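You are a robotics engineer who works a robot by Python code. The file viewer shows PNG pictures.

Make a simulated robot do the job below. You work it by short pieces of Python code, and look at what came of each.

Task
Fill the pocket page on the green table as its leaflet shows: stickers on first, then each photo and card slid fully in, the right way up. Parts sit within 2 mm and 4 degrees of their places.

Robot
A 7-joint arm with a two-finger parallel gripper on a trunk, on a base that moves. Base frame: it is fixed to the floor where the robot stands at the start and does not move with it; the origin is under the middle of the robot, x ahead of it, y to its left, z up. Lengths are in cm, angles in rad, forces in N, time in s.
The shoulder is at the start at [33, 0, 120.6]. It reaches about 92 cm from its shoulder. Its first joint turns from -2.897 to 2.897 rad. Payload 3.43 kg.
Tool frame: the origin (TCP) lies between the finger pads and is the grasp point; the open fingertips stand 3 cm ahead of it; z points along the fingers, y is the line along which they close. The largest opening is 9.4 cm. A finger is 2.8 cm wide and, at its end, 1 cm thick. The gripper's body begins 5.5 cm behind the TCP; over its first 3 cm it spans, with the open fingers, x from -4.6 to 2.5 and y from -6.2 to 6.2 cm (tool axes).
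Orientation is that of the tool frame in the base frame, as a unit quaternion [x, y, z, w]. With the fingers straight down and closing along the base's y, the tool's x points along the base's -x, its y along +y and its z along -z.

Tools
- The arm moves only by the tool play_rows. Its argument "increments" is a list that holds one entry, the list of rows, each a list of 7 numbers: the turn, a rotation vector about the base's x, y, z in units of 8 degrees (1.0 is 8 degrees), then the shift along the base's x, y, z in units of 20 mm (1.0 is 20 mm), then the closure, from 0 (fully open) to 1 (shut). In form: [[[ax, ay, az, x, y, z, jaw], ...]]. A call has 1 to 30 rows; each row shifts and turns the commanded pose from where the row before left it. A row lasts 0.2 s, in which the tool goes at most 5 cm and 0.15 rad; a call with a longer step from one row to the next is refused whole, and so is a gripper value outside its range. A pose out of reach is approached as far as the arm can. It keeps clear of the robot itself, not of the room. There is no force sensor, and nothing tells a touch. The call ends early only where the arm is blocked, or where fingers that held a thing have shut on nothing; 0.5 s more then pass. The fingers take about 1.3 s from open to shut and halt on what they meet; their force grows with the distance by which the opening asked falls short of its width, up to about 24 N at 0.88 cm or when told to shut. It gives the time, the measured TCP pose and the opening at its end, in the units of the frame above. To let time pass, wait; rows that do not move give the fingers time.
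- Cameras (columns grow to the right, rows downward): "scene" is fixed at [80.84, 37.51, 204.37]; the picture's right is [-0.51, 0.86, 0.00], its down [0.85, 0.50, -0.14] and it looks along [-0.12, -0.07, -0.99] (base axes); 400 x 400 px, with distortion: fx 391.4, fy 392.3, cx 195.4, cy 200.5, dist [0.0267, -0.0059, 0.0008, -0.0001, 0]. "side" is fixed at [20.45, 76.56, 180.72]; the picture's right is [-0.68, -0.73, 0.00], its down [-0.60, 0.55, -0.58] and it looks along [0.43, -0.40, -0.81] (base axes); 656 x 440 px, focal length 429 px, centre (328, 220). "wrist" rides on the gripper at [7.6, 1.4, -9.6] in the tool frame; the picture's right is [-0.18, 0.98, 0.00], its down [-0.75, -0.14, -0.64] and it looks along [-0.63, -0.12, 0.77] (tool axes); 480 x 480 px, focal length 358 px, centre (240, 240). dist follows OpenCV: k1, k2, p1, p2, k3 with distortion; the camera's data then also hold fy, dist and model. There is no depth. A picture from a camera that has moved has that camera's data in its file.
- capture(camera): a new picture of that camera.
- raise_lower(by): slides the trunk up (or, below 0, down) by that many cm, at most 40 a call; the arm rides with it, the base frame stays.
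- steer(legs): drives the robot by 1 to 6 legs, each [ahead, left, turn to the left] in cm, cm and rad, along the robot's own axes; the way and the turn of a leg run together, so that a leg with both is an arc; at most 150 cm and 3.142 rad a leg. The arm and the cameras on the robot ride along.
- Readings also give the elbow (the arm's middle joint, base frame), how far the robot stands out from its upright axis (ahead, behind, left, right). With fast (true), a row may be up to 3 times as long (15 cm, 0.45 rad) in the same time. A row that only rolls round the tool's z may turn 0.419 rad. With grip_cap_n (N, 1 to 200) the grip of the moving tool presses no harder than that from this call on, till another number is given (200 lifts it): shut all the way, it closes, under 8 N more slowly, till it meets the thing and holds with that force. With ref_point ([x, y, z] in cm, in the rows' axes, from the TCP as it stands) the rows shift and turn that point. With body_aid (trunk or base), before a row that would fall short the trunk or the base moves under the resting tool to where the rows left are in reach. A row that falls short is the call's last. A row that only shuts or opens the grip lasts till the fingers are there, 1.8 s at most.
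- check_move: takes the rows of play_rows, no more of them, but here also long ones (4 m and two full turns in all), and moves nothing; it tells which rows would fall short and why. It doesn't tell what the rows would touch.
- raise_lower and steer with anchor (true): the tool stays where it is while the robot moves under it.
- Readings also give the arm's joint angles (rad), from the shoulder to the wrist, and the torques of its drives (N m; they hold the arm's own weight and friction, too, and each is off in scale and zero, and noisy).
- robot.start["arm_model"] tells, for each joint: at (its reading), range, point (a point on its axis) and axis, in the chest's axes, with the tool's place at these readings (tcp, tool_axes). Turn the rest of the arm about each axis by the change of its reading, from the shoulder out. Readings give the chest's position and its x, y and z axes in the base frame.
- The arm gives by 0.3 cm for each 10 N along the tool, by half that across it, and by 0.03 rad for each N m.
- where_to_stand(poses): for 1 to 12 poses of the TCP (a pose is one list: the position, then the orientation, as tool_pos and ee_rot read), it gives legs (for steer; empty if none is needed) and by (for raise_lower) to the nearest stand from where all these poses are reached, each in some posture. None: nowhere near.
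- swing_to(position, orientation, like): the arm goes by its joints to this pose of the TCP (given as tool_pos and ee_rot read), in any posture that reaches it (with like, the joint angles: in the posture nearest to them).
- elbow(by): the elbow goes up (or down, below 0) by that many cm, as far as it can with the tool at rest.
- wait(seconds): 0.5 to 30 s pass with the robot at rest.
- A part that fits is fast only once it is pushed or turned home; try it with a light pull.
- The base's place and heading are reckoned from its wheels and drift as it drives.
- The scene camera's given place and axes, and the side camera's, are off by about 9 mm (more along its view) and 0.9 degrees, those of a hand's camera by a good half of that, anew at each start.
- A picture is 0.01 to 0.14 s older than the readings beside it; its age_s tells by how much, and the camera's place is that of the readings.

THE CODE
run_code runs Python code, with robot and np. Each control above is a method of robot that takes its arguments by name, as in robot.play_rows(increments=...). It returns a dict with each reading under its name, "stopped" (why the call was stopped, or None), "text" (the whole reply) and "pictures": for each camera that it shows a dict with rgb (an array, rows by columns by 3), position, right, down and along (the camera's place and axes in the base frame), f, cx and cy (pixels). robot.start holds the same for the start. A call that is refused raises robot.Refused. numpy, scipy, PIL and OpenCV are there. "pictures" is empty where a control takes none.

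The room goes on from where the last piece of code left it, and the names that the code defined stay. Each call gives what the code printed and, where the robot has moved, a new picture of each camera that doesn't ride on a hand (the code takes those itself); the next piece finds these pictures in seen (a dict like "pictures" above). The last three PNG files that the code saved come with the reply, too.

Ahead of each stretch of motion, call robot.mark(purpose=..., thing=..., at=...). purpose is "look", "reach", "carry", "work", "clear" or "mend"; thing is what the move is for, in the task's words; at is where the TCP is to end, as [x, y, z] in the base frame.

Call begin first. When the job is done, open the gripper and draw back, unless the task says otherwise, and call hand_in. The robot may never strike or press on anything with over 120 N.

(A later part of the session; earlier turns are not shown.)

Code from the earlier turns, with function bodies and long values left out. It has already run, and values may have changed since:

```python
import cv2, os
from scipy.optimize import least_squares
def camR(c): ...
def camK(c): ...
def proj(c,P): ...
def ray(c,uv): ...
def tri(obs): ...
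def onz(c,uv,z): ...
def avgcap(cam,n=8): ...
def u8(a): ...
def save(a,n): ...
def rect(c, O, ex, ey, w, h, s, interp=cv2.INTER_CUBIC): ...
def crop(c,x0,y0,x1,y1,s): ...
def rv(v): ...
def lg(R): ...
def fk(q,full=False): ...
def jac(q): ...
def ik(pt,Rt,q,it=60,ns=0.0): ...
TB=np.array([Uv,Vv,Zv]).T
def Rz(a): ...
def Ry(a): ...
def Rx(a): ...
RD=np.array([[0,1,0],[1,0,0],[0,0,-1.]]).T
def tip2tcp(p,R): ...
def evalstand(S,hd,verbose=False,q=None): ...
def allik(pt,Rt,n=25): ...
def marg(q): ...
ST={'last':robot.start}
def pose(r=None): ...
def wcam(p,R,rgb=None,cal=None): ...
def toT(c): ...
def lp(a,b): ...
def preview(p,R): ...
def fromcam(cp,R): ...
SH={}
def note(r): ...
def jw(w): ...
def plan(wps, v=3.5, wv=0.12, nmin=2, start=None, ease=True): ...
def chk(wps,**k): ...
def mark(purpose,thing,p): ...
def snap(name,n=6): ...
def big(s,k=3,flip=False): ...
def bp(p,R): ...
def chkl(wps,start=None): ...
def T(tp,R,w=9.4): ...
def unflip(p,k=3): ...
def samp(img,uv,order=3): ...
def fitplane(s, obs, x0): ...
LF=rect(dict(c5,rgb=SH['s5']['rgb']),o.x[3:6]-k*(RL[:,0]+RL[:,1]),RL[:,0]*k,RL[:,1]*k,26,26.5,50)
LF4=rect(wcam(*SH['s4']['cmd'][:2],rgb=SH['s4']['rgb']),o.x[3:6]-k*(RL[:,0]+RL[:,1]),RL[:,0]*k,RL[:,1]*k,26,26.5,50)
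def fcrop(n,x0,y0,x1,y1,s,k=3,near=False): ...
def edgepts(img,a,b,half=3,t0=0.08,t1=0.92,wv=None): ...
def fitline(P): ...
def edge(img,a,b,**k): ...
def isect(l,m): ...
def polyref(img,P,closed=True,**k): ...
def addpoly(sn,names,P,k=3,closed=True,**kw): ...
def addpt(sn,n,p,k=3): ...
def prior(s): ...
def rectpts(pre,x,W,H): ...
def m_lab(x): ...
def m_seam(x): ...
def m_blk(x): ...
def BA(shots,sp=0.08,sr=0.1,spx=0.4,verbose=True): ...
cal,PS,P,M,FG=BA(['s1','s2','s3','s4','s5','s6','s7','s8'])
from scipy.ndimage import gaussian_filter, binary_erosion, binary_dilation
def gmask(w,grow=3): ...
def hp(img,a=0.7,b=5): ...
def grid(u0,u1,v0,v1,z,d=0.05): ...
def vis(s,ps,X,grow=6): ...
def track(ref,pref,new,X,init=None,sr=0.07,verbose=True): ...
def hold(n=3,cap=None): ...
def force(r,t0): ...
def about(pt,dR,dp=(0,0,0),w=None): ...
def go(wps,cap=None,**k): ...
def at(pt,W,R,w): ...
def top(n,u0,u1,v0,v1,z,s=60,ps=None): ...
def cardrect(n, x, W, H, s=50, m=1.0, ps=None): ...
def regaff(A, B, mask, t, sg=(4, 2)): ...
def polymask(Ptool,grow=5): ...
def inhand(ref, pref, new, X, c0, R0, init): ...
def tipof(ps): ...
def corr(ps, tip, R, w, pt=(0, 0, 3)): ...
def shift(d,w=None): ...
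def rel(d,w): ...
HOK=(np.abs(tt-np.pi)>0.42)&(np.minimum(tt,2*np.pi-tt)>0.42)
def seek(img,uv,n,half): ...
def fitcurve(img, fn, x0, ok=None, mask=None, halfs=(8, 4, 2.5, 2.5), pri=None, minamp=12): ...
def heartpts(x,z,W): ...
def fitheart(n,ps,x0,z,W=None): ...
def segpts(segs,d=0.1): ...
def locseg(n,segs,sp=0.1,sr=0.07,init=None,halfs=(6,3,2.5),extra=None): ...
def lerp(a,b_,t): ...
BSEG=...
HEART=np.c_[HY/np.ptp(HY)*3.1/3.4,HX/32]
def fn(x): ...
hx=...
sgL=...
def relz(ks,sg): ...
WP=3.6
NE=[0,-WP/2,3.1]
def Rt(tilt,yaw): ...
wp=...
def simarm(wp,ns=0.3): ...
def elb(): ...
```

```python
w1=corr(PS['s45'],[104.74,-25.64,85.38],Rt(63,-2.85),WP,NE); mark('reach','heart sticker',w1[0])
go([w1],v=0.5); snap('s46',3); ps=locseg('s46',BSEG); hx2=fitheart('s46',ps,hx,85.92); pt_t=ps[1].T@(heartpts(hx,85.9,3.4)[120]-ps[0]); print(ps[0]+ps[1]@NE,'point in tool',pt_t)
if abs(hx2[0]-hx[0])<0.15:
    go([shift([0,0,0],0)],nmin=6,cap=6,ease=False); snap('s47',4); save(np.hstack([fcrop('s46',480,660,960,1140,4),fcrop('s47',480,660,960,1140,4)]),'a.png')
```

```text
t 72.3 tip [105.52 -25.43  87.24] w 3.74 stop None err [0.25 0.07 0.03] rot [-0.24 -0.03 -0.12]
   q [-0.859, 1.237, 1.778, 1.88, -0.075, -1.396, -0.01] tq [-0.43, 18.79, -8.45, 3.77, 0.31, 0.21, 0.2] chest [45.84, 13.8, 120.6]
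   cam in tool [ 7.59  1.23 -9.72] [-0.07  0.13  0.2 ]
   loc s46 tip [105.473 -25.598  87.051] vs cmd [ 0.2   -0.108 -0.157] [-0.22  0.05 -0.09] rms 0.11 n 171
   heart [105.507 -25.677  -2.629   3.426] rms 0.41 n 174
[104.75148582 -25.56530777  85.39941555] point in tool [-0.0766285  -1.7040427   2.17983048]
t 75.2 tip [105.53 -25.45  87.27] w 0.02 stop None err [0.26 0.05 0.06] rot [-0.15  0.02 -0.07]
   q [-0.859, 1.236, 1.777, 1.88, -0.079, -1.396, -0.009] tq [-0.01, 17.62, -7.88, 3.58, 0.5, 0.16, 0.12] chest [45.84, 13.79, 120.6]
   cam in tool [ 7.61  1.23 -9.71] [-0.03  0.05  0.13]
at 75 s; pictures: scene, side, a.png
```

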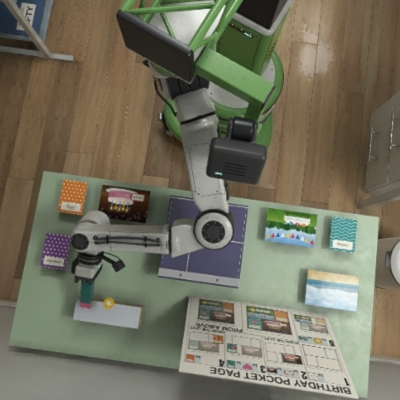

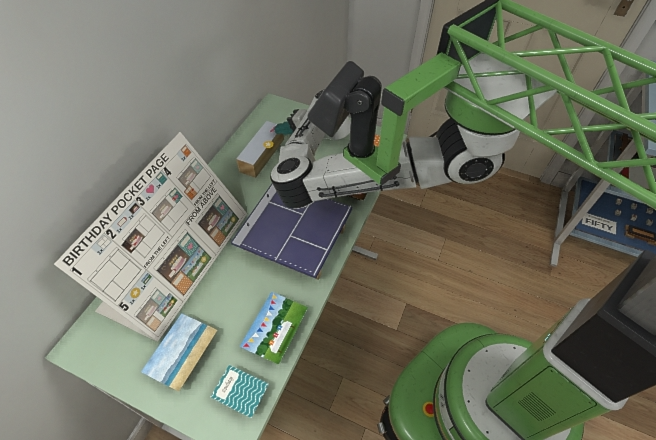

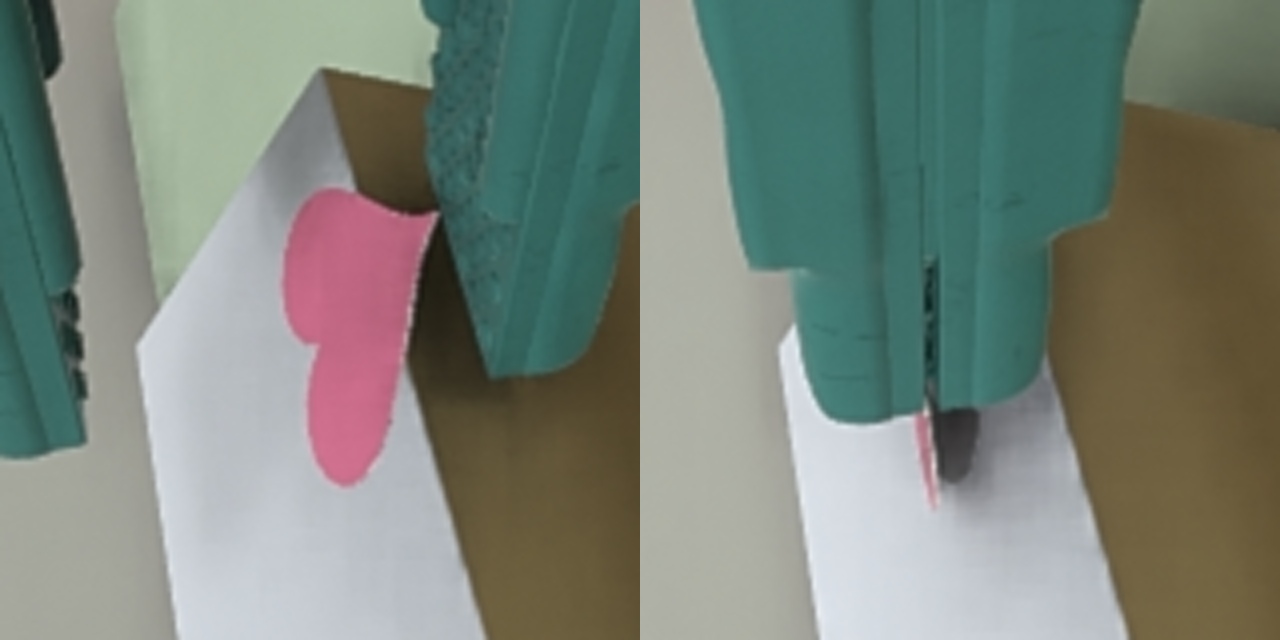

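```python
c0=wcam(np.zeros(3),np.eye(3))
def heart_tool(x,z,yaw):
    Q=HEART*3.4+[1.55,0]; a=np.radians(yaw)
    return np.c_[x+Q[:,1]*np.cos(a)+Q[:,0]*np.sin(a),np.full(len(Q),0.02),z+Q[:,0]*np.cos(a)-Q[:,1]*np.sin(a)]
for x,z,y in((-0.077,2.18,0),(-0.077,2.28,0),(0.023,2.18,0),(-0.077,2.18,2)):
    uv=480-proj(c0,heart_tool(x,z,y)); print(x,z,y,uv[uv[:,1].argmax()].round(2))
SCb=avgcap('scene'); SDb=avgcap('side')
a=fcrop('s47',660,945,750,1065,20); print('crop origin',220,315)
save(np.hstack([a,crop(SCb,68,282,118,322,20)]),'a.png')
```

```text
-0.077 2.18 0 [233.83 346.65]
-0.077 2.28 0 [233.84 347.64]
0.023 2.18 0 [234.25 348.94]
-0.077 2.18 2 [234.12 348.12]
crop origin 220 315
at 75 s; pictures: a.png
```

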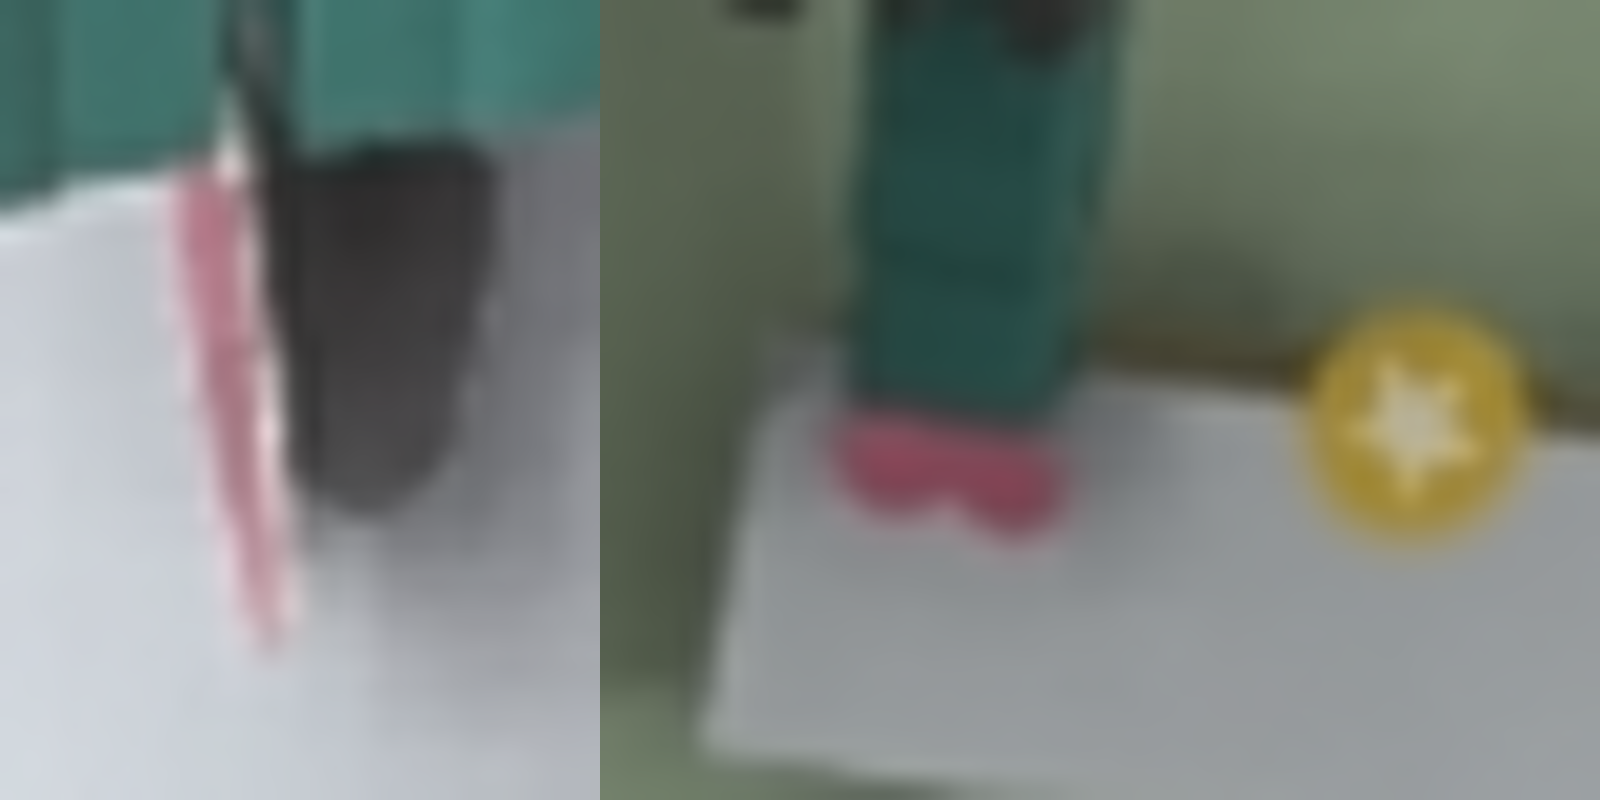

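```python
OFF=np.array([0.18,-0.1,-0.14]); FT=np.array([-0.06,0,2.2+3.1])   # middle of the lobes' edge, in the tool
wp=[at(FT,[105.5,-23.5,88.3],Rt(60,-2),0),at(FT,[96,-8,90.3],Rt(50,0),0),at(FT,[83,20,89.8],Rt(45,0.3),0),at(FT,[75.5,47.6,86],Rt(45,0.3),0)]
simarm(wp); r=chk(wp,v=4); chkl(wp+[at(FT,[75.5,47.6,83.5],Rt(45,0.3),0),at(FT,[73.5,47.6,83],Rt(45,0.3),0),T([74,47.6,84],RD,0)]);
```

```text
sim [-0.99  1.08  1.61  2.01 -0.09 -1.46  0.26] 0.0 elbow [ 77.  10. 103.] wrist [ 83. -23. 101.] J5end [ 86. -21. 107.]
   sim [-1.51  1.17  1.67  2.37 -0.4  -1.46  0.38] 0.0 elbow [ 66.  24. 106.] wrist [ 76.  -8. 107.] J5end [ 80.  -5. 112.]
   sim [-2.35  1.68  1.95  2.25 -0.94 -0.49  0.93] 0.0 elbow [ 37.  31. 123.] wrist [ 65.  20. 108.] J5end [ 67.  25. 111.]
   sim [-2.2   1.88  2.35  1.53 -0.09  0.42  0.03] 0.0 elbow [ 42.  31. 129.] wrist [ 57.  48. 104.] J5end [ 62.  48. 109.]
26 rows: every row is in reach
every row is in reach
at 75 s; pictures: scene, side
```

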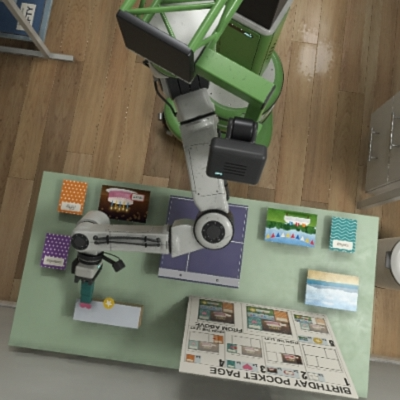

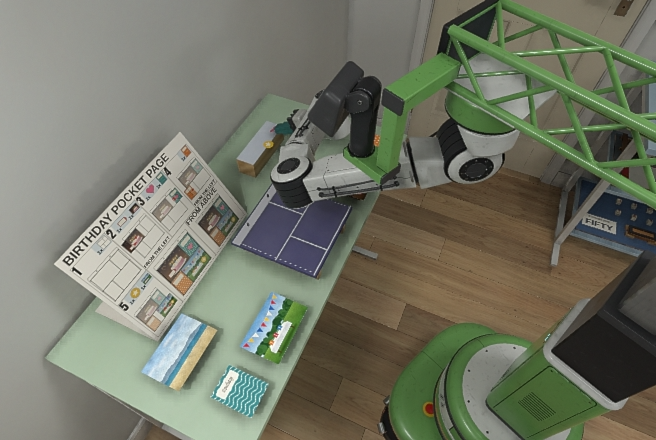

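```python
mark('carry','heart sticker',at(FT,[75.5,47.6,83.5],Rt(45,0.3),0)[0])
go(wp,v=4); print(elb()); snap('s48'); save(big(SH['s48'],3,True),'a.png')
```

```text
t 80.9 tip [73.67 47.79 87.86] w 0.02 stop None err [-0.03  0.03  0.08] rot [-0.13 -0.22  0.11]
   q [-2.192, 1.876, 2.36, 1.513, -0.126, 0.431, 0.063] tq [-0.26, 23.98, -5.89, -2.21, -0.37, 0.11, 0.16] chest [45.83, 13.8, 120.64]
[ 41.9  30.9 129.2]
   cam in tool [ 7.58  1.43 -9.5 ] [ 0.   -0.07  0.21]
at 81 s; pictures: scene, side, a.png
```

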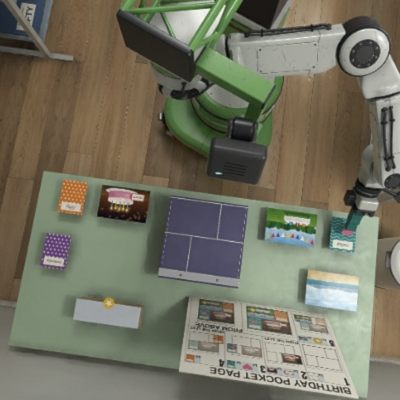

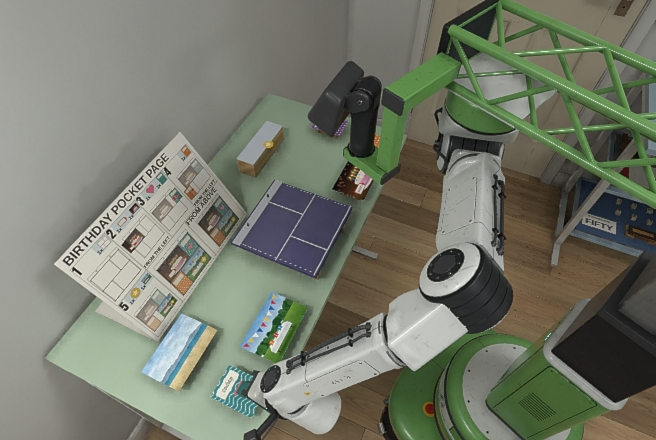

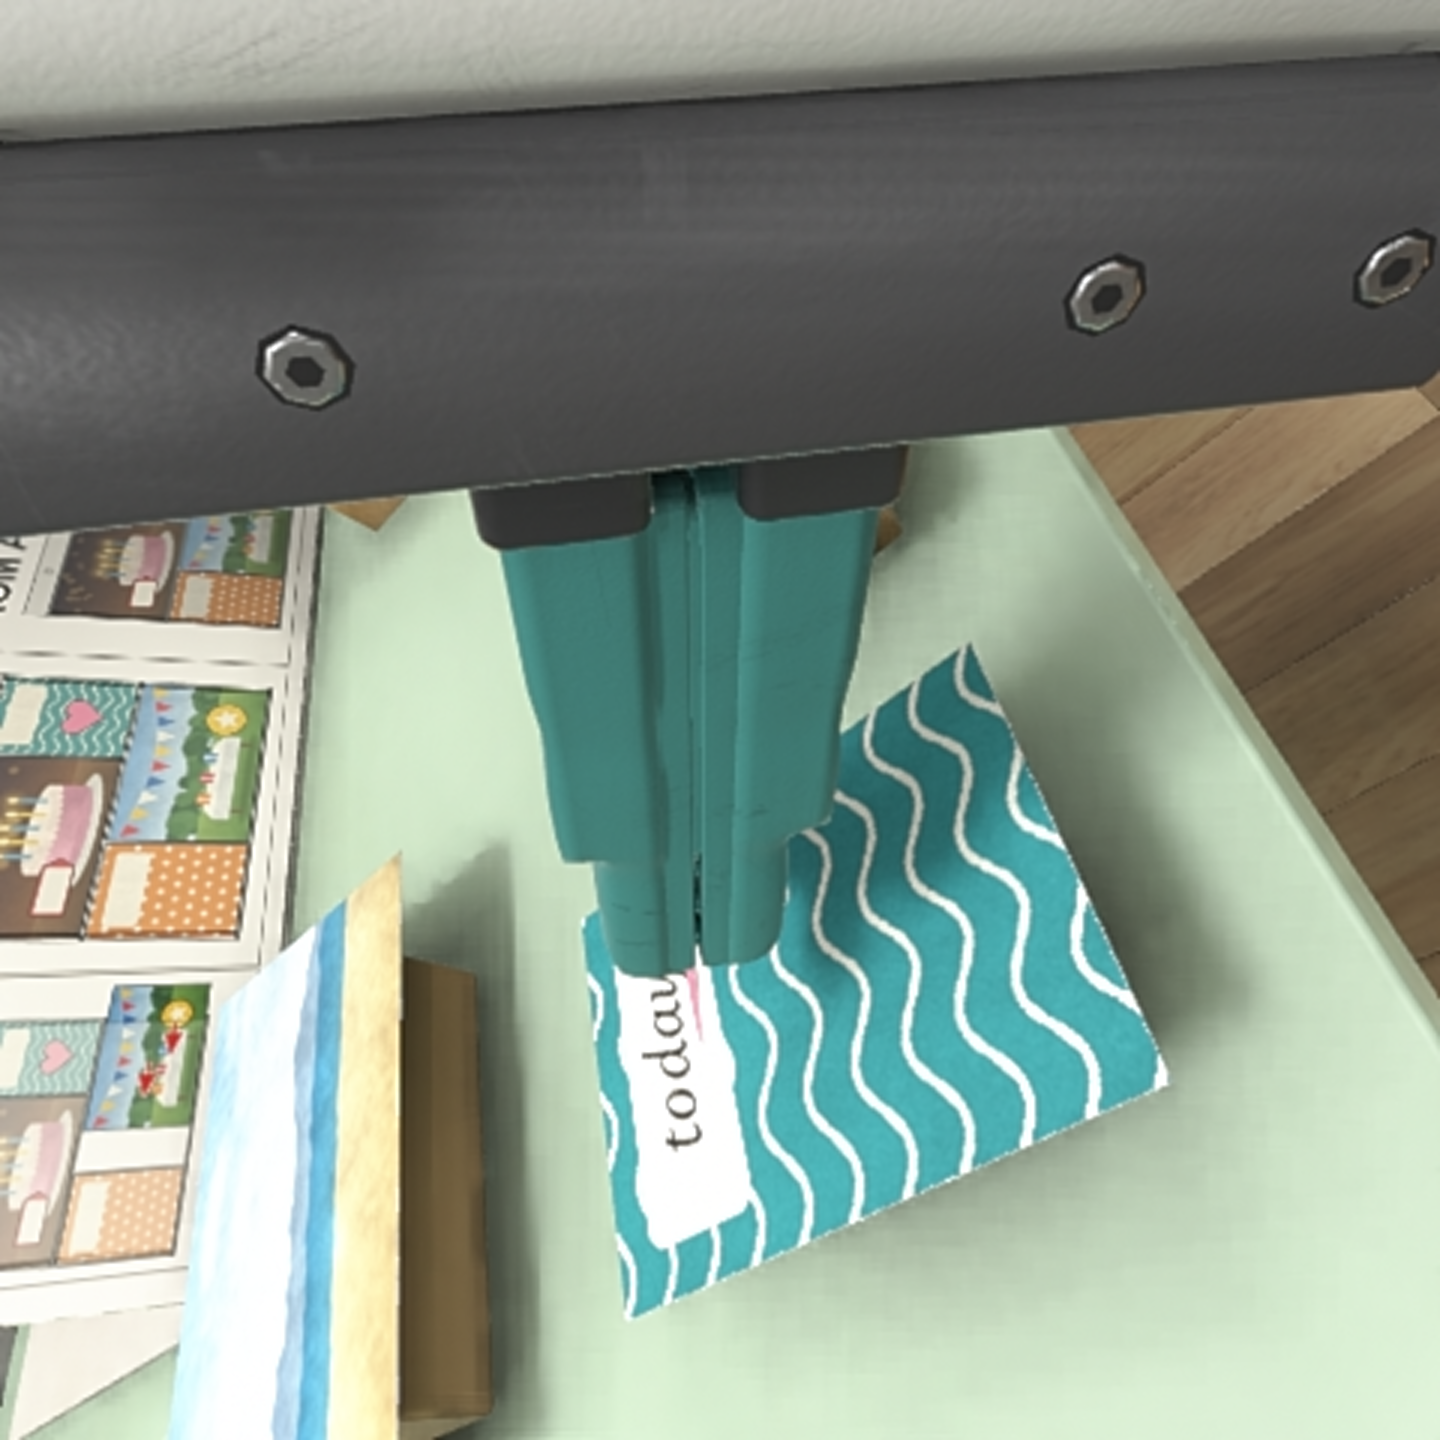

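```python
def rectsegs(x,W,H):
    d=rectpts('',x,W,H); return [(d['FL'],d['FR']),(d['FR'],d['NR']),(d['NR'],d['NL']),(d['NL'],d['FL'])]
def fitrect(n,ps,x0,W,H,free=False,halfs=(10,5,2.5,2.5)):
    c=wcam(*ps); A0,B0=segpts(rectsegs([0,0,0,0],W,H))
    def fn(x):
        S=np.array([x[4]/H if free else 1,1,1]); R=Rz(x[3]); return proj(c,x[:3]+(A0*S)@R.T),proj(c,x[:3]+(B0*S)@R.T)
    m=gmask(SH[n]['r']['gripper_width'],2)
    if SH[n].get('mask') is not None: m=m|SH[n]['mask']
    x,e,k=fitcurve(SH[n]['rgb'],fn,list(x0[:4])+([H] if free else []),None,m,halfs); print('   rect',x.round(3),'rms %.2f n %d'%(e,k)); return x
def initrect(n,ps,px,W,H,x0,k=3):
    c=wcam(*ps); f=lambda x:np.concatenate([proj(c,rectpts('',x,W,H)[m])-unflip(q,k) for m,q in px.items()])
    o=least_squares(f,x0); print('   init',o.x.round(2),o.fun.round(1)); return o.x
PS['s48']=prior(SH['s48'])
tl=initrect('s48',PS['s48'],{'FL':(628,1320),'FR':(582,919),'NR':(970,642),'NL':(1171,1083)},7.62,10.16,[75.5,47.6,83.5,0])
fitrect('s48',PS['s48'],tl,7.62,10.16,True,(3,2.5)); tl=fitrect('s48',PS['s48'],tl,7.62,10.16,False,(3,2.5))
TK=cardrect('s48',tl,7.6,10.2)
mk=np.zeros(LF.shape[:2],bool); mk[345:670,865:940]=True; mk[600:670,865:1195]=True; mk[345:405,865:1000]=True
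mp=regaff(LF,TK,mk,(240-1044,305-423.5))
def fn(x):
    a=np.radians(x[2]); Q=HEART*x[3]; uv=np.c_[x[0]-(Q[:,1]*np.cos(a)+Q[:,0]*np.sin(a)),x[1]-(Q[:,0]*np.cos(a)-Q[:,1]*np.sin(a))]/2.5; return uv,np.roll(uv,-1,0)
sm=lambda A:cv2.resize(A,None,fx=0.4,fy=0.4,interpolation=cv2.INTER_AREA)
chroma=lambda A:np.dstack([A[...,0]-A[...,1]]*3)
x4,e,k=fitcurve(chroma(sm(LF4)),fn,[1006,490,0,172],HOK,None,(4,2.5,2.5)); print(x4,e,k)
mk4=np.zeros(LF.shape[:2],bool); mk4[335:655,830:1155]=True; mk4[395:590,900:1110]=False
mk4b=mk4.copy(); mk4b[:520,1000:]=False
mp4=regaff(LF4,TK,mk4b,(240-1005,305-412))
m5=np.zeros(LF.shape[:2],np.uint8); cv2.fillConvexPoly(m5,np.array([[1015,380],[1100,575],[1300,575],[1300,380]]),1)
x5,e,k=fitcurve(chroma(sm(LF)),fn,[1045,502,0,172],HOK,sm(m5)>0,(4,2.5,2.5),lambda x:[(x[3]-x4[3]*1.008)*3,x[2]*3]); print(x5,e,k)
print((mp([x5[:2]])-[240,305])/50,(mp4([x4[:2]])-[240,305])/50,(mp([(852,682),(1236,682)])-[240,305])/50)
save(np.hstack([TK,LF[118:728,804:1284],fcrop('s48',660,945,750,1065,20)[:610]]),'a.png')
```

```text
init [75.36 47.62 83.52  0.1 ] [ 0.2  0.1 -0.2 -0.3 -0.1  0.1  0.   0. ]
   rect [75.325 47.601 83.485  0.311 10.109] rms 0.79 n 241
   rect [75.369 47.584 83.429  0.336] rms 0.80 n 244
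[-805.03 -124.     -1.65   -0.51    0.26   -1.21] 20.0
[1005.25586606  492.50628221    0.26164553  170.46499059] 0.9785278003875205 174
[-766.43 -111.39    2.61   -0.32    0.52    2.33] 43.7
[1044.95087412  503.98737323   -0.05451425  172.83252119] 0.37016953216160886 100
[[-0.0079969   1.50441382]] [[-0.01304154  1.51869895]] [[-3.85186053  5.04694944]
 [ 3.78597677  5.05372092]]
at 81 s; pictures: a.png
```

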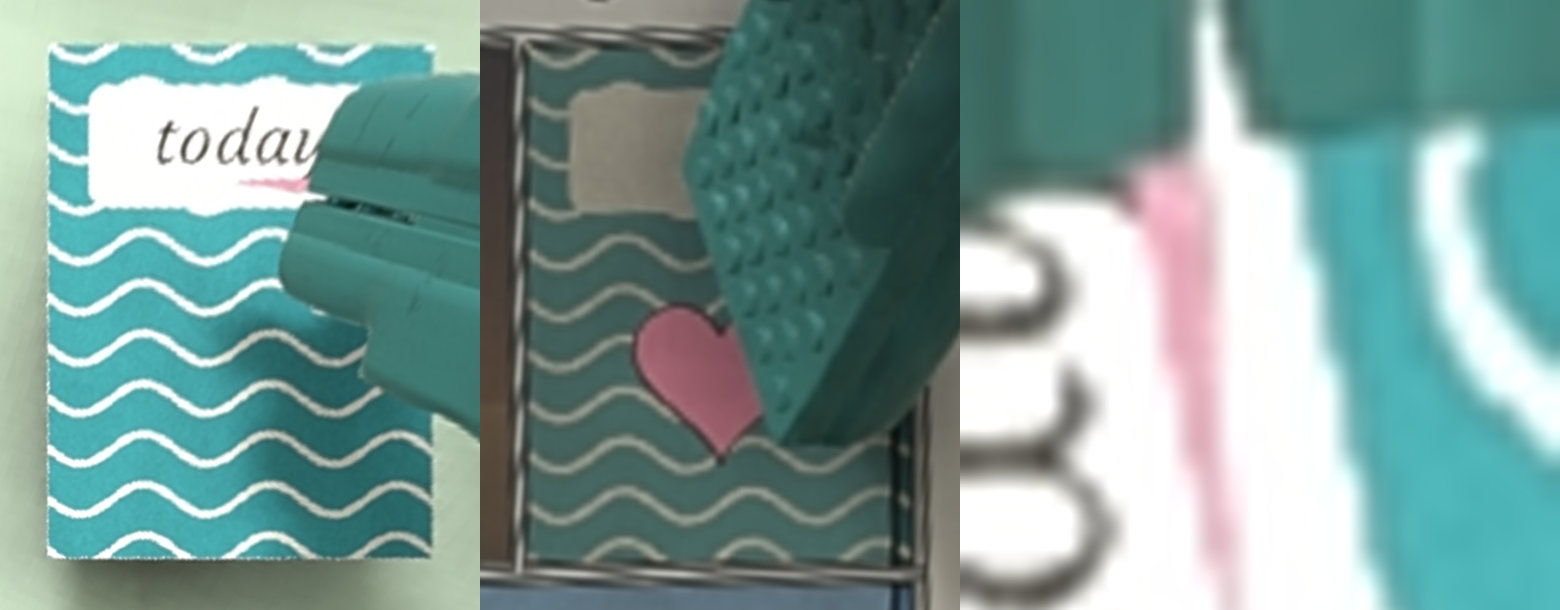

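```python
def fitcurve(img,fn,x0,ok=None,mask=None,halfs=(8,4,2.5,2.5),pri=None,minamp=12):
    x=np.array(x0,float)
    for h in halfs:
        a,b_=fn(x); d=b_-a; d/=np.linalg.norm(d,axis=1,keepdims=True); n=np.c_[-d[:,1],d[:,0]]
        k=(a>h+1).all(1)&(a<np.array(img.shape[1::-1])-h-1).all(1)
        if ok is not None: k&=ok
        if mask is not None:
            for sg in(-1,0,1):
                i=np.clip((a+sg*h*n).astype(int),0,np.array(img.shape[1::-1])-1); k&=~mask[i[:,1],i[:,0]]
        e,amp=seek(img,a,n,h); k&=amp>minamp
        f=lambda x:np.r_[((fn(x)[0]-e)*n).sum(1)[k],[] if pri is None else pri(x)]
        o=least_squares(f,x,loss='soft_l1' if h>3 else 'cauchy',f_scale=0.4); x=o.x
    ST['fit']=(k,o.fun[:k.sum()])
    return x,1.48*np.median(np.abs(o.fun[:k.sum()])),k.sum()
tl0=initrect('s48',PS['s48'],{'FL':(628,1320),'FR':(582,919),'NR':(970,642),'NL':(1171,1083)},7.62,10.16,[75.5,47.6,83.5,0])
c=wcam(*PS['s48'])
for sg in rectsegs(tl0,7.62,10.16):
    A,B=segpts([sg],0.25); a=proj(c,A); d=proj(c,B)-a; d/=np.linalg.norm(d,axis=1,keepdims=True); n=np.c_[-d[:,1],d[:,0]]; e,amp=seek(SH['s48']['rgb'],a,n,2.5); print(((e-a)*n).sum(1).round(1))
fitrect('s48',PS['s48'],tl0,7.62,10.16,True,(3,2.5)); tl=fitrect('s48',PS['s48'],tl0,7.62,10.16,False,(3,2.5))
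```

```text
init [75.36 47.62 83.52  0.1 ] [ 0.2  0.1 -0.2 -0.3 -0.1  0.1  0.   0. ]
[ 0.2  1.8 -0.2  1.6 -0.5 -0.  -0.1 -0.3 -0.1  0.3  1.9  1.4  1.9  1.5 -0.4  0.5 -0.1 -0.3 -0.2  0.2  1.3  1.2  1.7  1.8 -0.4  0.6 -0.3 -0.2 -0.2 -0.1]
[ 0.2  0.1 -1.9  1.1 -0.8  0.6  2.1  1.2  1.8  1.9  0.4 -1.9  1.4 -0.1 -0.  -1.5 -1.9  1.7 -1.6 -0.5 -1.9  0.1 -0.4  1.   1.4 -0.6  1.8  1.1  1.9 -0.  -0.1  1.   0.  -0.1 -0.2 -0.7  0.  -0.3 -0.2
 -0.5]
[ 0.3  0.3  0.5  0.3  0.3 -0.1  1.3  0.7  0.9 -0.3  1.9 -0.6 -0.8 -0.8 -0.9 -0.2 -0.7 -0.9 -0.9 -0.7  2.  -1.  -1.1 -0.9 -1.1 -0.6 -1.  -0.9 -1.  -0.6]
[-0.2  0.6  0.8  0.6 -0.4  0.8  0.5  0.6 -0.4  0.5  0.2  0.9 -0.4  0.7  0.4  0.4 -0.5  0.4  0.5  0.4 -0.7  0.3  0.6  0.2 -0.8  0.2  0.6  0.2 -0.9  0.1  0.6  0.1 -0.8 -0.  -0.3  0.1 -0.8  0.2 -0.1
 -0.4]
   rect [75.304 47.603 83.495  0.31  10.085] rms 0.50 n 241
   rect [75.369 47.58  83.414  0.315] rms 0.52 n 244
at 81 s; pictures: none, as the robot has not moved
```

```python
SH['s48c']=dict(SH['s48'],rgb=np.dstack([SH['s48']['rgb'][...,2]-SH['s48']['rgb'][...,0]]*3))
def fitrect(n,ps,x0,W,H,free=False,halfs=(10,5,2.5,2.5),minamp=12):
    c=wcam(*ps); A0,B0=segpts(rectsegs([0,0,0,0],W,H))
    def fn(x):
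        S=np.array([x[4]/H if free else 1,1,1]); R=Rz(x[3]); return proj(c,x[:3]+(A0*S)@R.T),proj(c,x[:3]+(B0*S)@R.T)
    m=gmask(SH[n]['r']['gripper_width'],2)
    if SH[n].get('mask') is not None: m=m|SH[n]['mask']
    x,e,k=fitcurve(SH[n]['rgb'],fn,list(x0[:4])+([H] if free else []),None,m,halfs,minamp=minamp); print('   rect',x.round(3),'rms %.2f n %d'%(e,k)); return x
fitrect('s48c',PS['s48'],tl0,7.62,10.16,True,(3,2.5),150); tl=fitrect('s48c',PS['s48'],tl0,7.62,10.16,False,(3,2.5),150)
TK=cardrect('s48',tl,7.6,10.2)
mp=regaff(LF,TK,mk,(240-1044,305-423.5)); mp4=regaff(LF4,TK,mk4b,(240-1005,305-412))
print((mp([x5[:2]])-[240,305])/50,(mp4([x4[:2]])-[240,305])/50,(mp([(852,682),(1236,165)])-[240,305])/50)
save(np.hstack([TK,fcrop('s47',660,975,750,1068,20)[:610],fcrop('s48',660,975,750,1068,20)[:610]]),'a.png')
```

```text
rect [65.956 51.368 96.781  0.223  0.357] rms 0.08 n 109
   rect [75.364 47.617 83.517  0.225] rms 0.10 n 116
[-805.17 -121.73   -3.55    0.08   -0.3    -3.11] 20.0
[-766.56 -109.24    0.16    0.35    0.18    0.31] 43.6
[[-0.02165504  1.55261653]] [[-0.02628762  1.56537064]] [[-3.8340203   5.07981266]
 [ 3.7522211  -5.16062193]]
at 81 s; pictures: a.png
```

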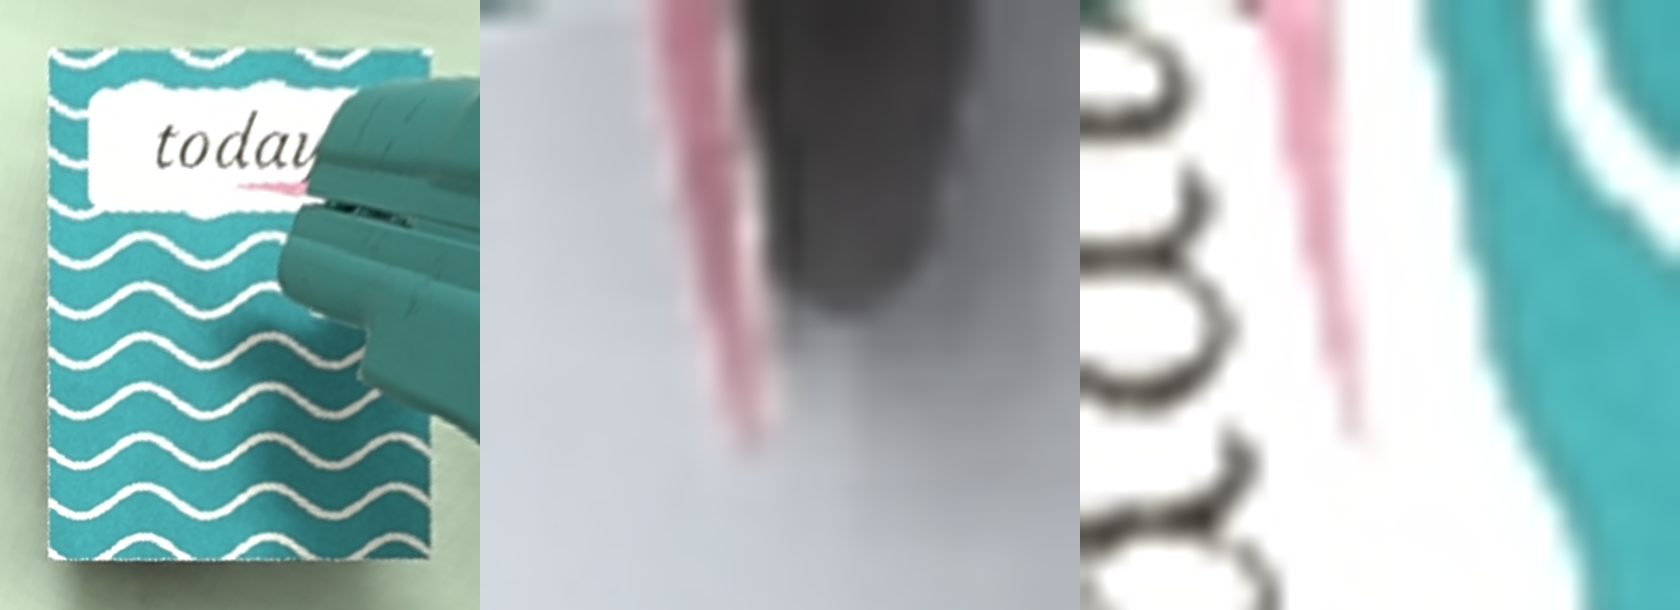

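```python
Xtl=grid(tl[0]-4.8,tl[0]+4.6,tl[1]-3.6,tl[1]+3.6,tl[2],0.06)
htg=tl[:3]+Rz(tl[3])@[-1.56,0.02,0.04]; ftg=tl[:3]+Rz(tl[3])@[-0.01,0.02,0.0]
HM=polymask(heart_tool(-0.06,2.2,0),5); SH['s48']['mask']=HM
go([corr(PS['s48'],ftg+[0,0,0.08],Rt(45,0.22),0,FT)],v=1); snap('s49',4); SH['s49']['mask']=HM
ps=track('s48',PS['s48'],'s49',Xtl); print(ps[0]+ps[1]@FT,ftg,np.degrees(lg(ps[1]@Rt(45,0.22).T)))
```

```text
t 82.0 tip [73.73 47.69 85.22] w 0.02 stop None err [0.11 0.04 0.02] rot [-0.29 -0.02  0.41]
   q [-2.182, 1.826, 2.374, 1.487, -0.106, 0.415, 0.075] tq [-0.24, 23.01, -5.05, -2.52, -0.15, 0.19, 0.18] chest [45.82, 13.8, 120.64]
   cam in tool [ 7.49  1.4  -9.57] [-0.1  -0.03  0.17]
   track s49 tip [73.679 47.677 85.244] vs cmd [0.053 0.033 0.042] [-0.37  0.07  0.33] rms 10.6 n 8902
[75.29632839 47.62198381 83.60822485] [75.35419176 47.63694384 83.51742114] [-0.26082722  0.33122255  0.23116528]
at 82 s; pictures: scene, side
```

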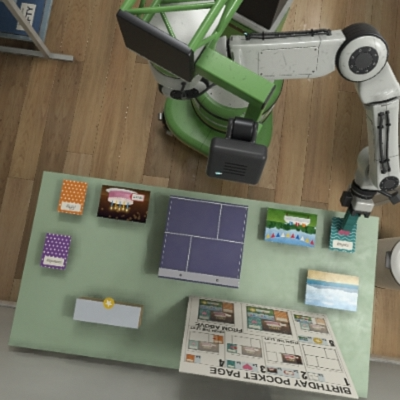

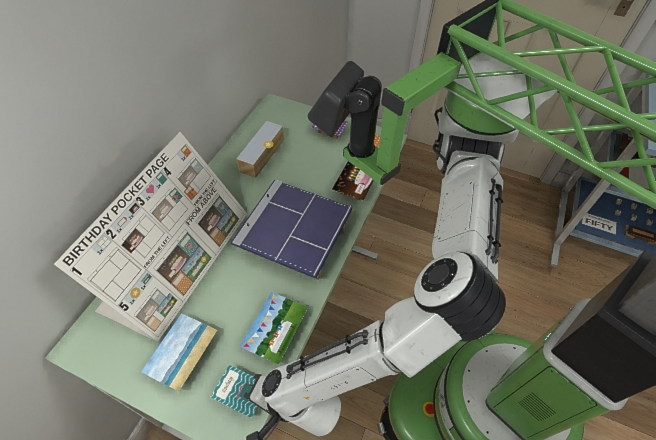

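```python
go([shift([0.06,0.015,-0.07])],nmin=1)
try: go([shift([0,0,0],2.0)],nmin=5,ease=False)
except RuntimeError: pass
snap('s50',4); SH['s50']['mask']=polymask(np.vstack([heart_tool(-0.06,2.2,0),heart_tool(-0.06,2.2,0)-[0,1,0]]),5)
ps=track('s49',PS['s49'],'s50',Xtl)
def chrom(n,w): return np.dstack([SH[n]['rgb']@np.array(w,np.float32)]*3)
def fitlean(n,ps,x0,z):
    c=wcam(*ps)
    def fn(x):
        Pq=np.c_[HEART*3.41,np.zeros(len(HEART))]-[1.555,0,-0.04]
        a=proj(c,np.array([x[0],x[1],z])+Pq@(Rz(x[2])@Ry(x[3])).T); return a,np.roll(a,-1,0)
    x,e,k=fitcurve(chrom(n,[1,-1,0]),fn,x0,HOK,gmask(SH[n]['r']['gripper_width']+0.1,0+1),minamp=30); print('   foot U,V,yaw,lean',x.round(3),'rms %.2f n %d'%(e,k)); return x
fitlean('s50',ps,[75.35,47.63,0,26],tl[2]); print(ftg)
save(fcrop('s50',480,660,1020,1200,6),'a.png')
```

```text
t 82.5 tip [73.78 47.7  85.19] w 0.02 stop None err [0.09 0.03 0.06] rot [-0.23 -0.11  0.43]
   q [-2.182, 1.824, 2.372, 1.487, -0.106, 0.412, 0.077] tq [0.21, 22.08, -5.14, -1.54, -0.25, 0.1, 0.15] chest [45.82, 13.8, 120.65]
t 84.2 tip [73.77 47.65 85.04] w 2.00 stop None err [ 0.08  0.   -0.09] rot [-0.21 -0.01 -0.18]
   q [-2.18, 1.82, 2.372, 1.48, -0.101, 0.422, 0.079] tq [-0.11, 24.47, -5.55, -2.32, -0.31, 0.26, 0.13] chest [45.83, 13.81, 120.64]
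   cam in tool [ 7.47  1.36 -9.48] [-0.08  0.03  0.06]
   track s50 tip [73.692 47.666 85.133] vs cmd [0.006 0.008 0.002] [-0.31  0.03 -0.11] rms 3.6 n 7619
   foot U,V,yaw,lean [75.275 47.6    1.207 26.023] rms 0.34 n 167
[75.35419176 47.63694384 83.51742114]
at 84 s; pictures: scene, side, a.png
```

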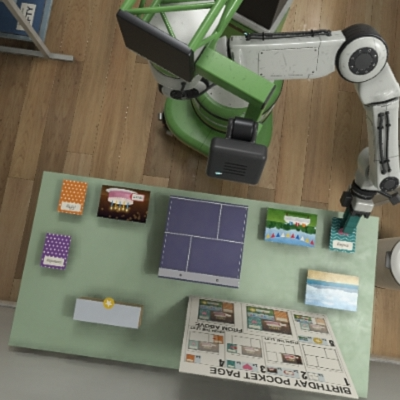

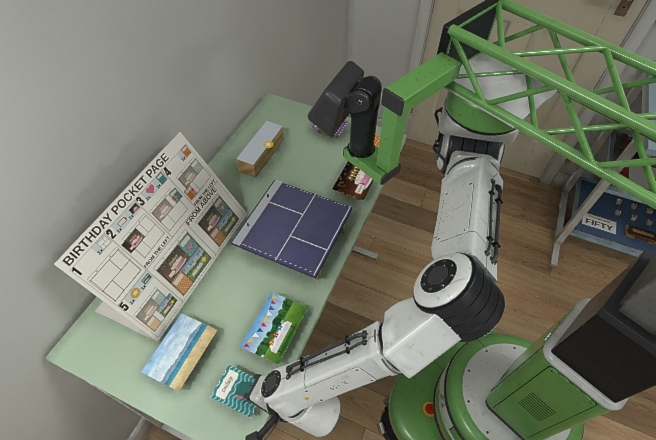

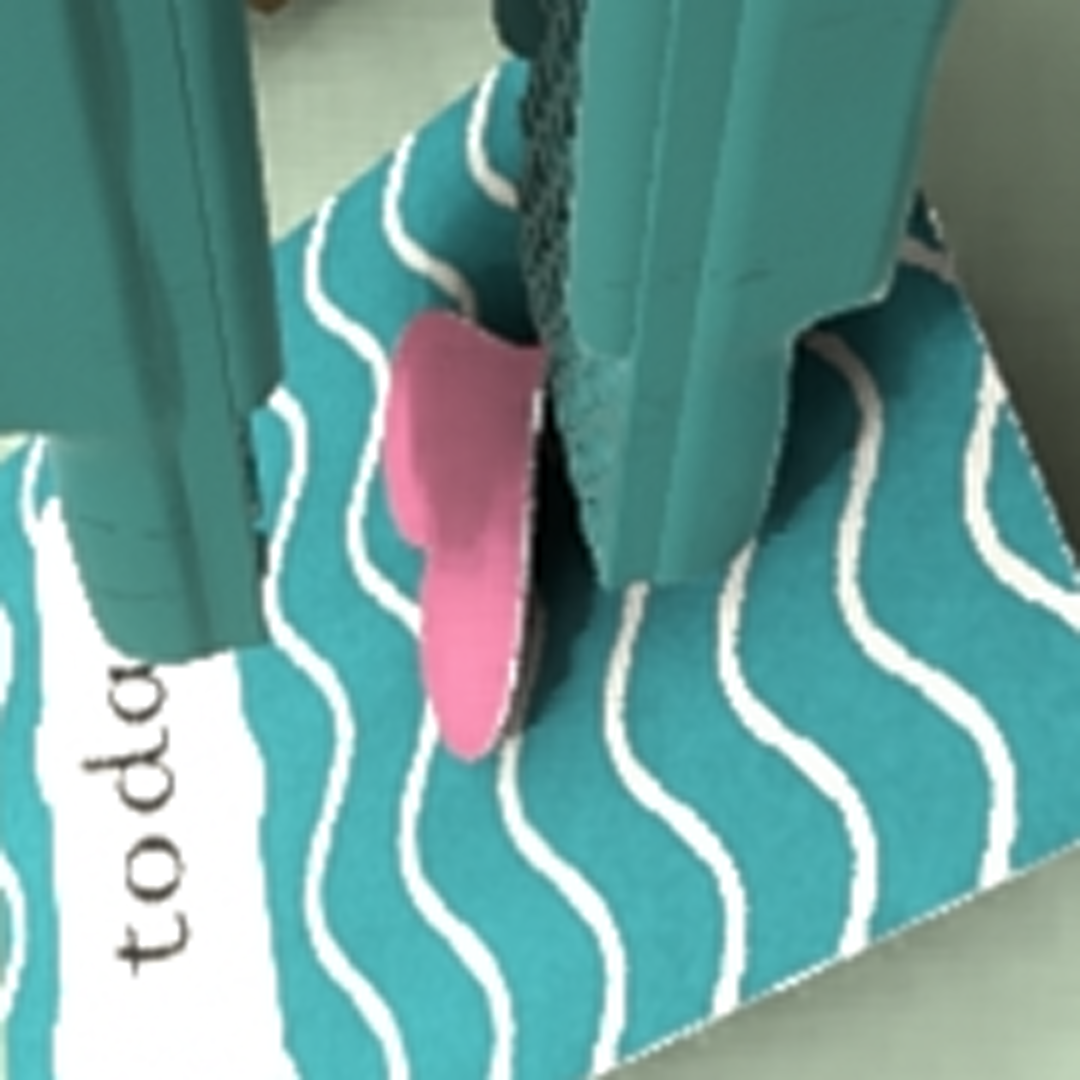

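```python
go([shift([0.05,0.06,0])],nmin=1); snap('s51',3); SH['s51']['mask']=SH['s50']['mask']; ps=track('s49',PS['s49'],'s51',Xtl); x=fitlean('s51',ps,[75.3,47.63,0,26],tl[2])
if abs(x[0]-75.33)<0.08 and abs(x[2])<2:
    go([shift([-1.2,0,0])],nmin=5,ease=False); snap('s52',4)
    m=np.zeros((480,480),np.uint8); cv2.fillConvexPoly(m,cv2.convexHull(proj(wcam(*prior(SH['s52'])),heartpts([htg[0],htg[1],0],htg[2],3.4)).astype(np.int32)),1); SH['s52']['mask']=binary_dilation(m,iterations=8)
    ps=track('s49',PS['s49'],'s52',Xtl); x=fitlean('s52',ps,[75.35,47.63,0,0],tl[2]); SH['c']=dict(SH['s52'],rgb=chrom('s52',[1,-1,0])); fitheart('c',ps,[htg[0],htg[1],0,3.4],htg[2]); print(htg)
    save(fcrop('s52',420,660,1020,1260,5),'a.png')
```

```text
t 84.8 tip [73.92 47.72 85.02] w 2.00 stop None err [ 0.18  0.02 -0.11] rot [-0.21 -0.01 -0.18]
   q [-2.178, 1.819, 2.372, 1.478, -0.101, 0.422, 0.077] tq [-0.54, 23.63, -5.49, -2.41, -0.22, 0.18, 0.11] chest [45.83, 13.81, 120.64]
   cam in tool [ 7.6   1.46 -9.58] [-0.08  0.    0.11]
   track s51 tip [73.808 47.699 85.117] vs cmd [ 0.072 -0.019 -0.014] [-0.31  0.05 -0.13] rms 3.3 n 7307
   foot U,V,yaw,lean [75.401 47.59   0.509 25.512] rms 0.34 n 167
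t 86.1 tip [72.7  47.76 85.12] w 2.00 stop None err [ 0.16  0.05 -0.01] rot [-0.21 -0.01 -0.18]
   q [-2.204, 1.82, 2.37, 1.491, -0.096, 0.429, 0.089] tq [0.13, 23.45, -5.83, -1.69, -0.24, 0.23, 0.16] chest [45.82, 13.8, 120.64]
   cam in tool [ 7.51  1.3  -9.61] [-0.11  0.1   0.1 ]
   track s52 tip [72.561 47.672 85.106] vs cmd [ 0.025 -0.046 -0.025] [-0.31  0.04 -0.06] rms 4.9 n 8113
   foot U,V,yaw,lean [75.542 47.94  26.213 -9.657] rms 0.42 n 86
   heart [73.915 47.406 18.866  3.669] rms 0.51 n 91
[73.80420372 47.63085273 83.55742114]
at 86 s; pictures: scene, side, a.png
```

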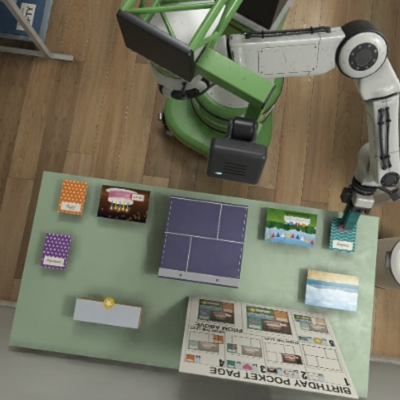

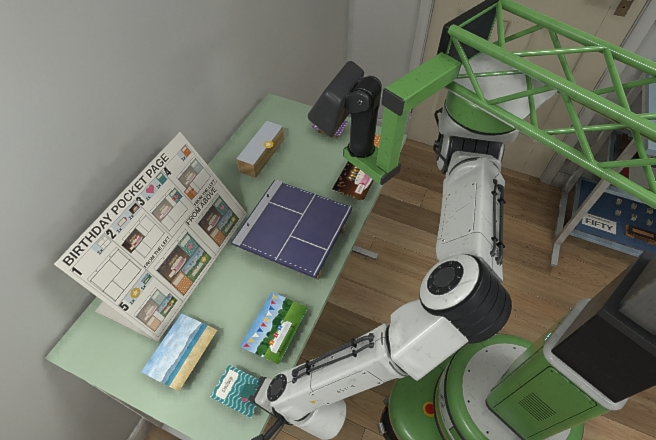

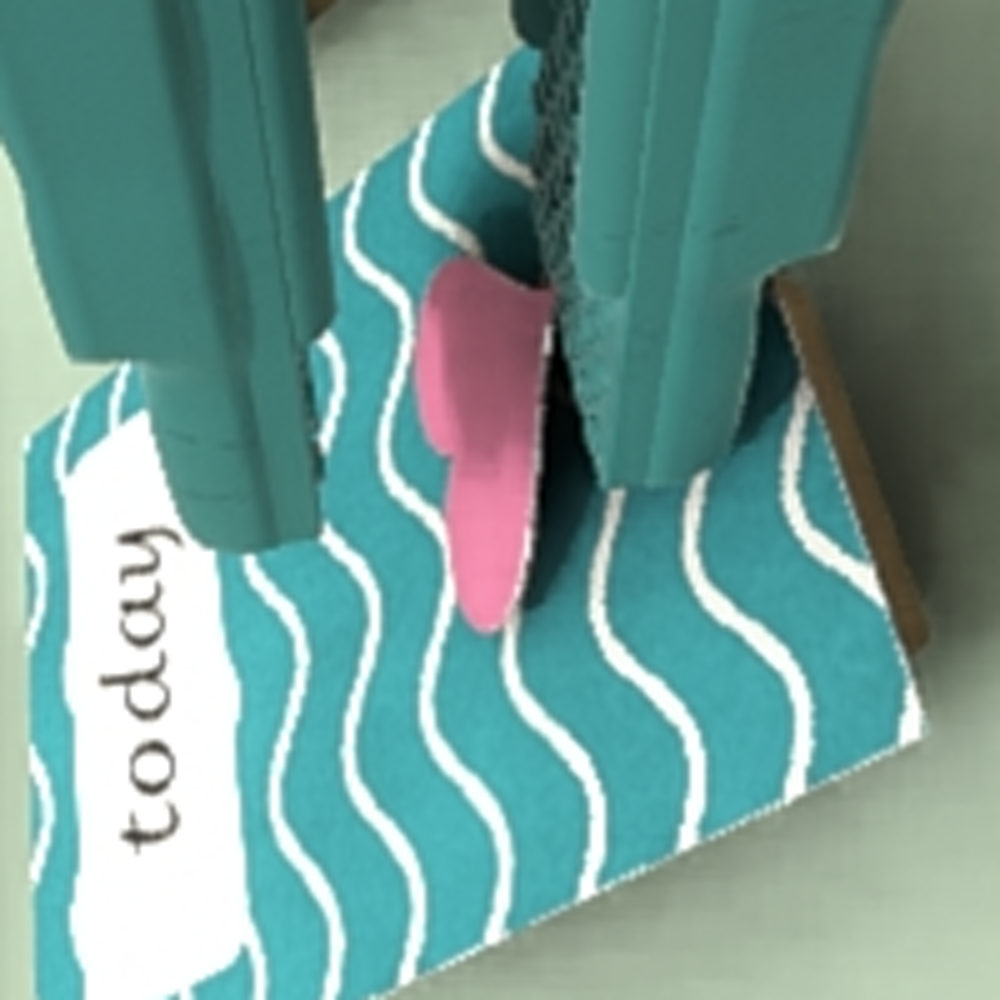

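```python
SH['s52']['mask']=SH['s50']['mask']; ps=track('s49',PS['s49'],'s52',Xtl); x=fitlean('s52',ps,[74.15,47.6,0,25],tl[2])
def pointof(x,z): return np.array([x[0],x[1],z])+Rz(x[2])@Ry(x[3])@[-3.1,0,0]
cp=ps[1].T@(pointof(x,tl[2])-ps[0]); print('point in tool',cp); cp[1]=-1.0
d=3.1-cp[2]; t=np.radians(28); hp_=0.12+np.sin(t)+d*np.cos(t); print(d,hp_)
w1=corr(ps,[ftg[0]-0.12-np.sqrt(3.1**2-hp_**2),47.60,tl[2]+hp_],Rt(28,0.22),2.0,cp)
mark('mend','heart sticker',w1[0]); go([w1],wv=0.07); snap('s53',3)
SH['s53']['mask']=polymask(np.vstack([heart_tool(-0.06,2.2,0)+[0,1,0],heart_tool(-0.06,2.2,0)-[0,1,0]]),5)
ps=track('s49',PS['s49'],'s53',Xtl); x=fitlean('s53',ps,[75.23,47.6,0,23],tl[2]); print('point in tool',ps[1].T@(pointof(x,tl[2])-ps[0]))
save(fcrop('s53',420,660,1020,1260,5),'a.png')
```

```text
track s52 tip [72.569 47.668 85.086] vs cmd [ 0.033 -0.05  -0.045] [-0.29 -0.06 -0.07] rms 8.8 n 8171
   foot U,V,yaw,lean [74.163 47.609  1.19  25.261] rms 0.30 n 168
point in tool [-0.11534727 -1.03150834  2.32279475]
0.777205248137586 1.2757030657862973
t 87.9 tip [73.72 47.84 84.62] w 2.00 stop None err [ 0.14  0.09 -0.09] rot [-0.43 -0.09 -0.06]
   q [-1.958, 1.957, 2.56, 1.534, 0.155, 0.377, -0.361] tq [-0.17, 24.25, -3.71, -2.69, 0.15, -0.19, 0.19] chest [45.81, 13.81, 120.63]
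   cam in tool [ 7.49  1.42 -9.65] [0.04 0.19 0.16]
   track s53 tip [73.618 47.744 84.701] vs cmd [ 0.042 -0.027 -0.009] [-0.46 -0.1   0.08] rms 5.0 n 7591
   foot U,V,yaw,lean [75.233 47.633  0.75  23.78 ] rms 0.31 n 151
point in tool [-0.1419224  -1.04800843  2.3665517 ]
at 88 s; pictures: scene, side, a.png
```

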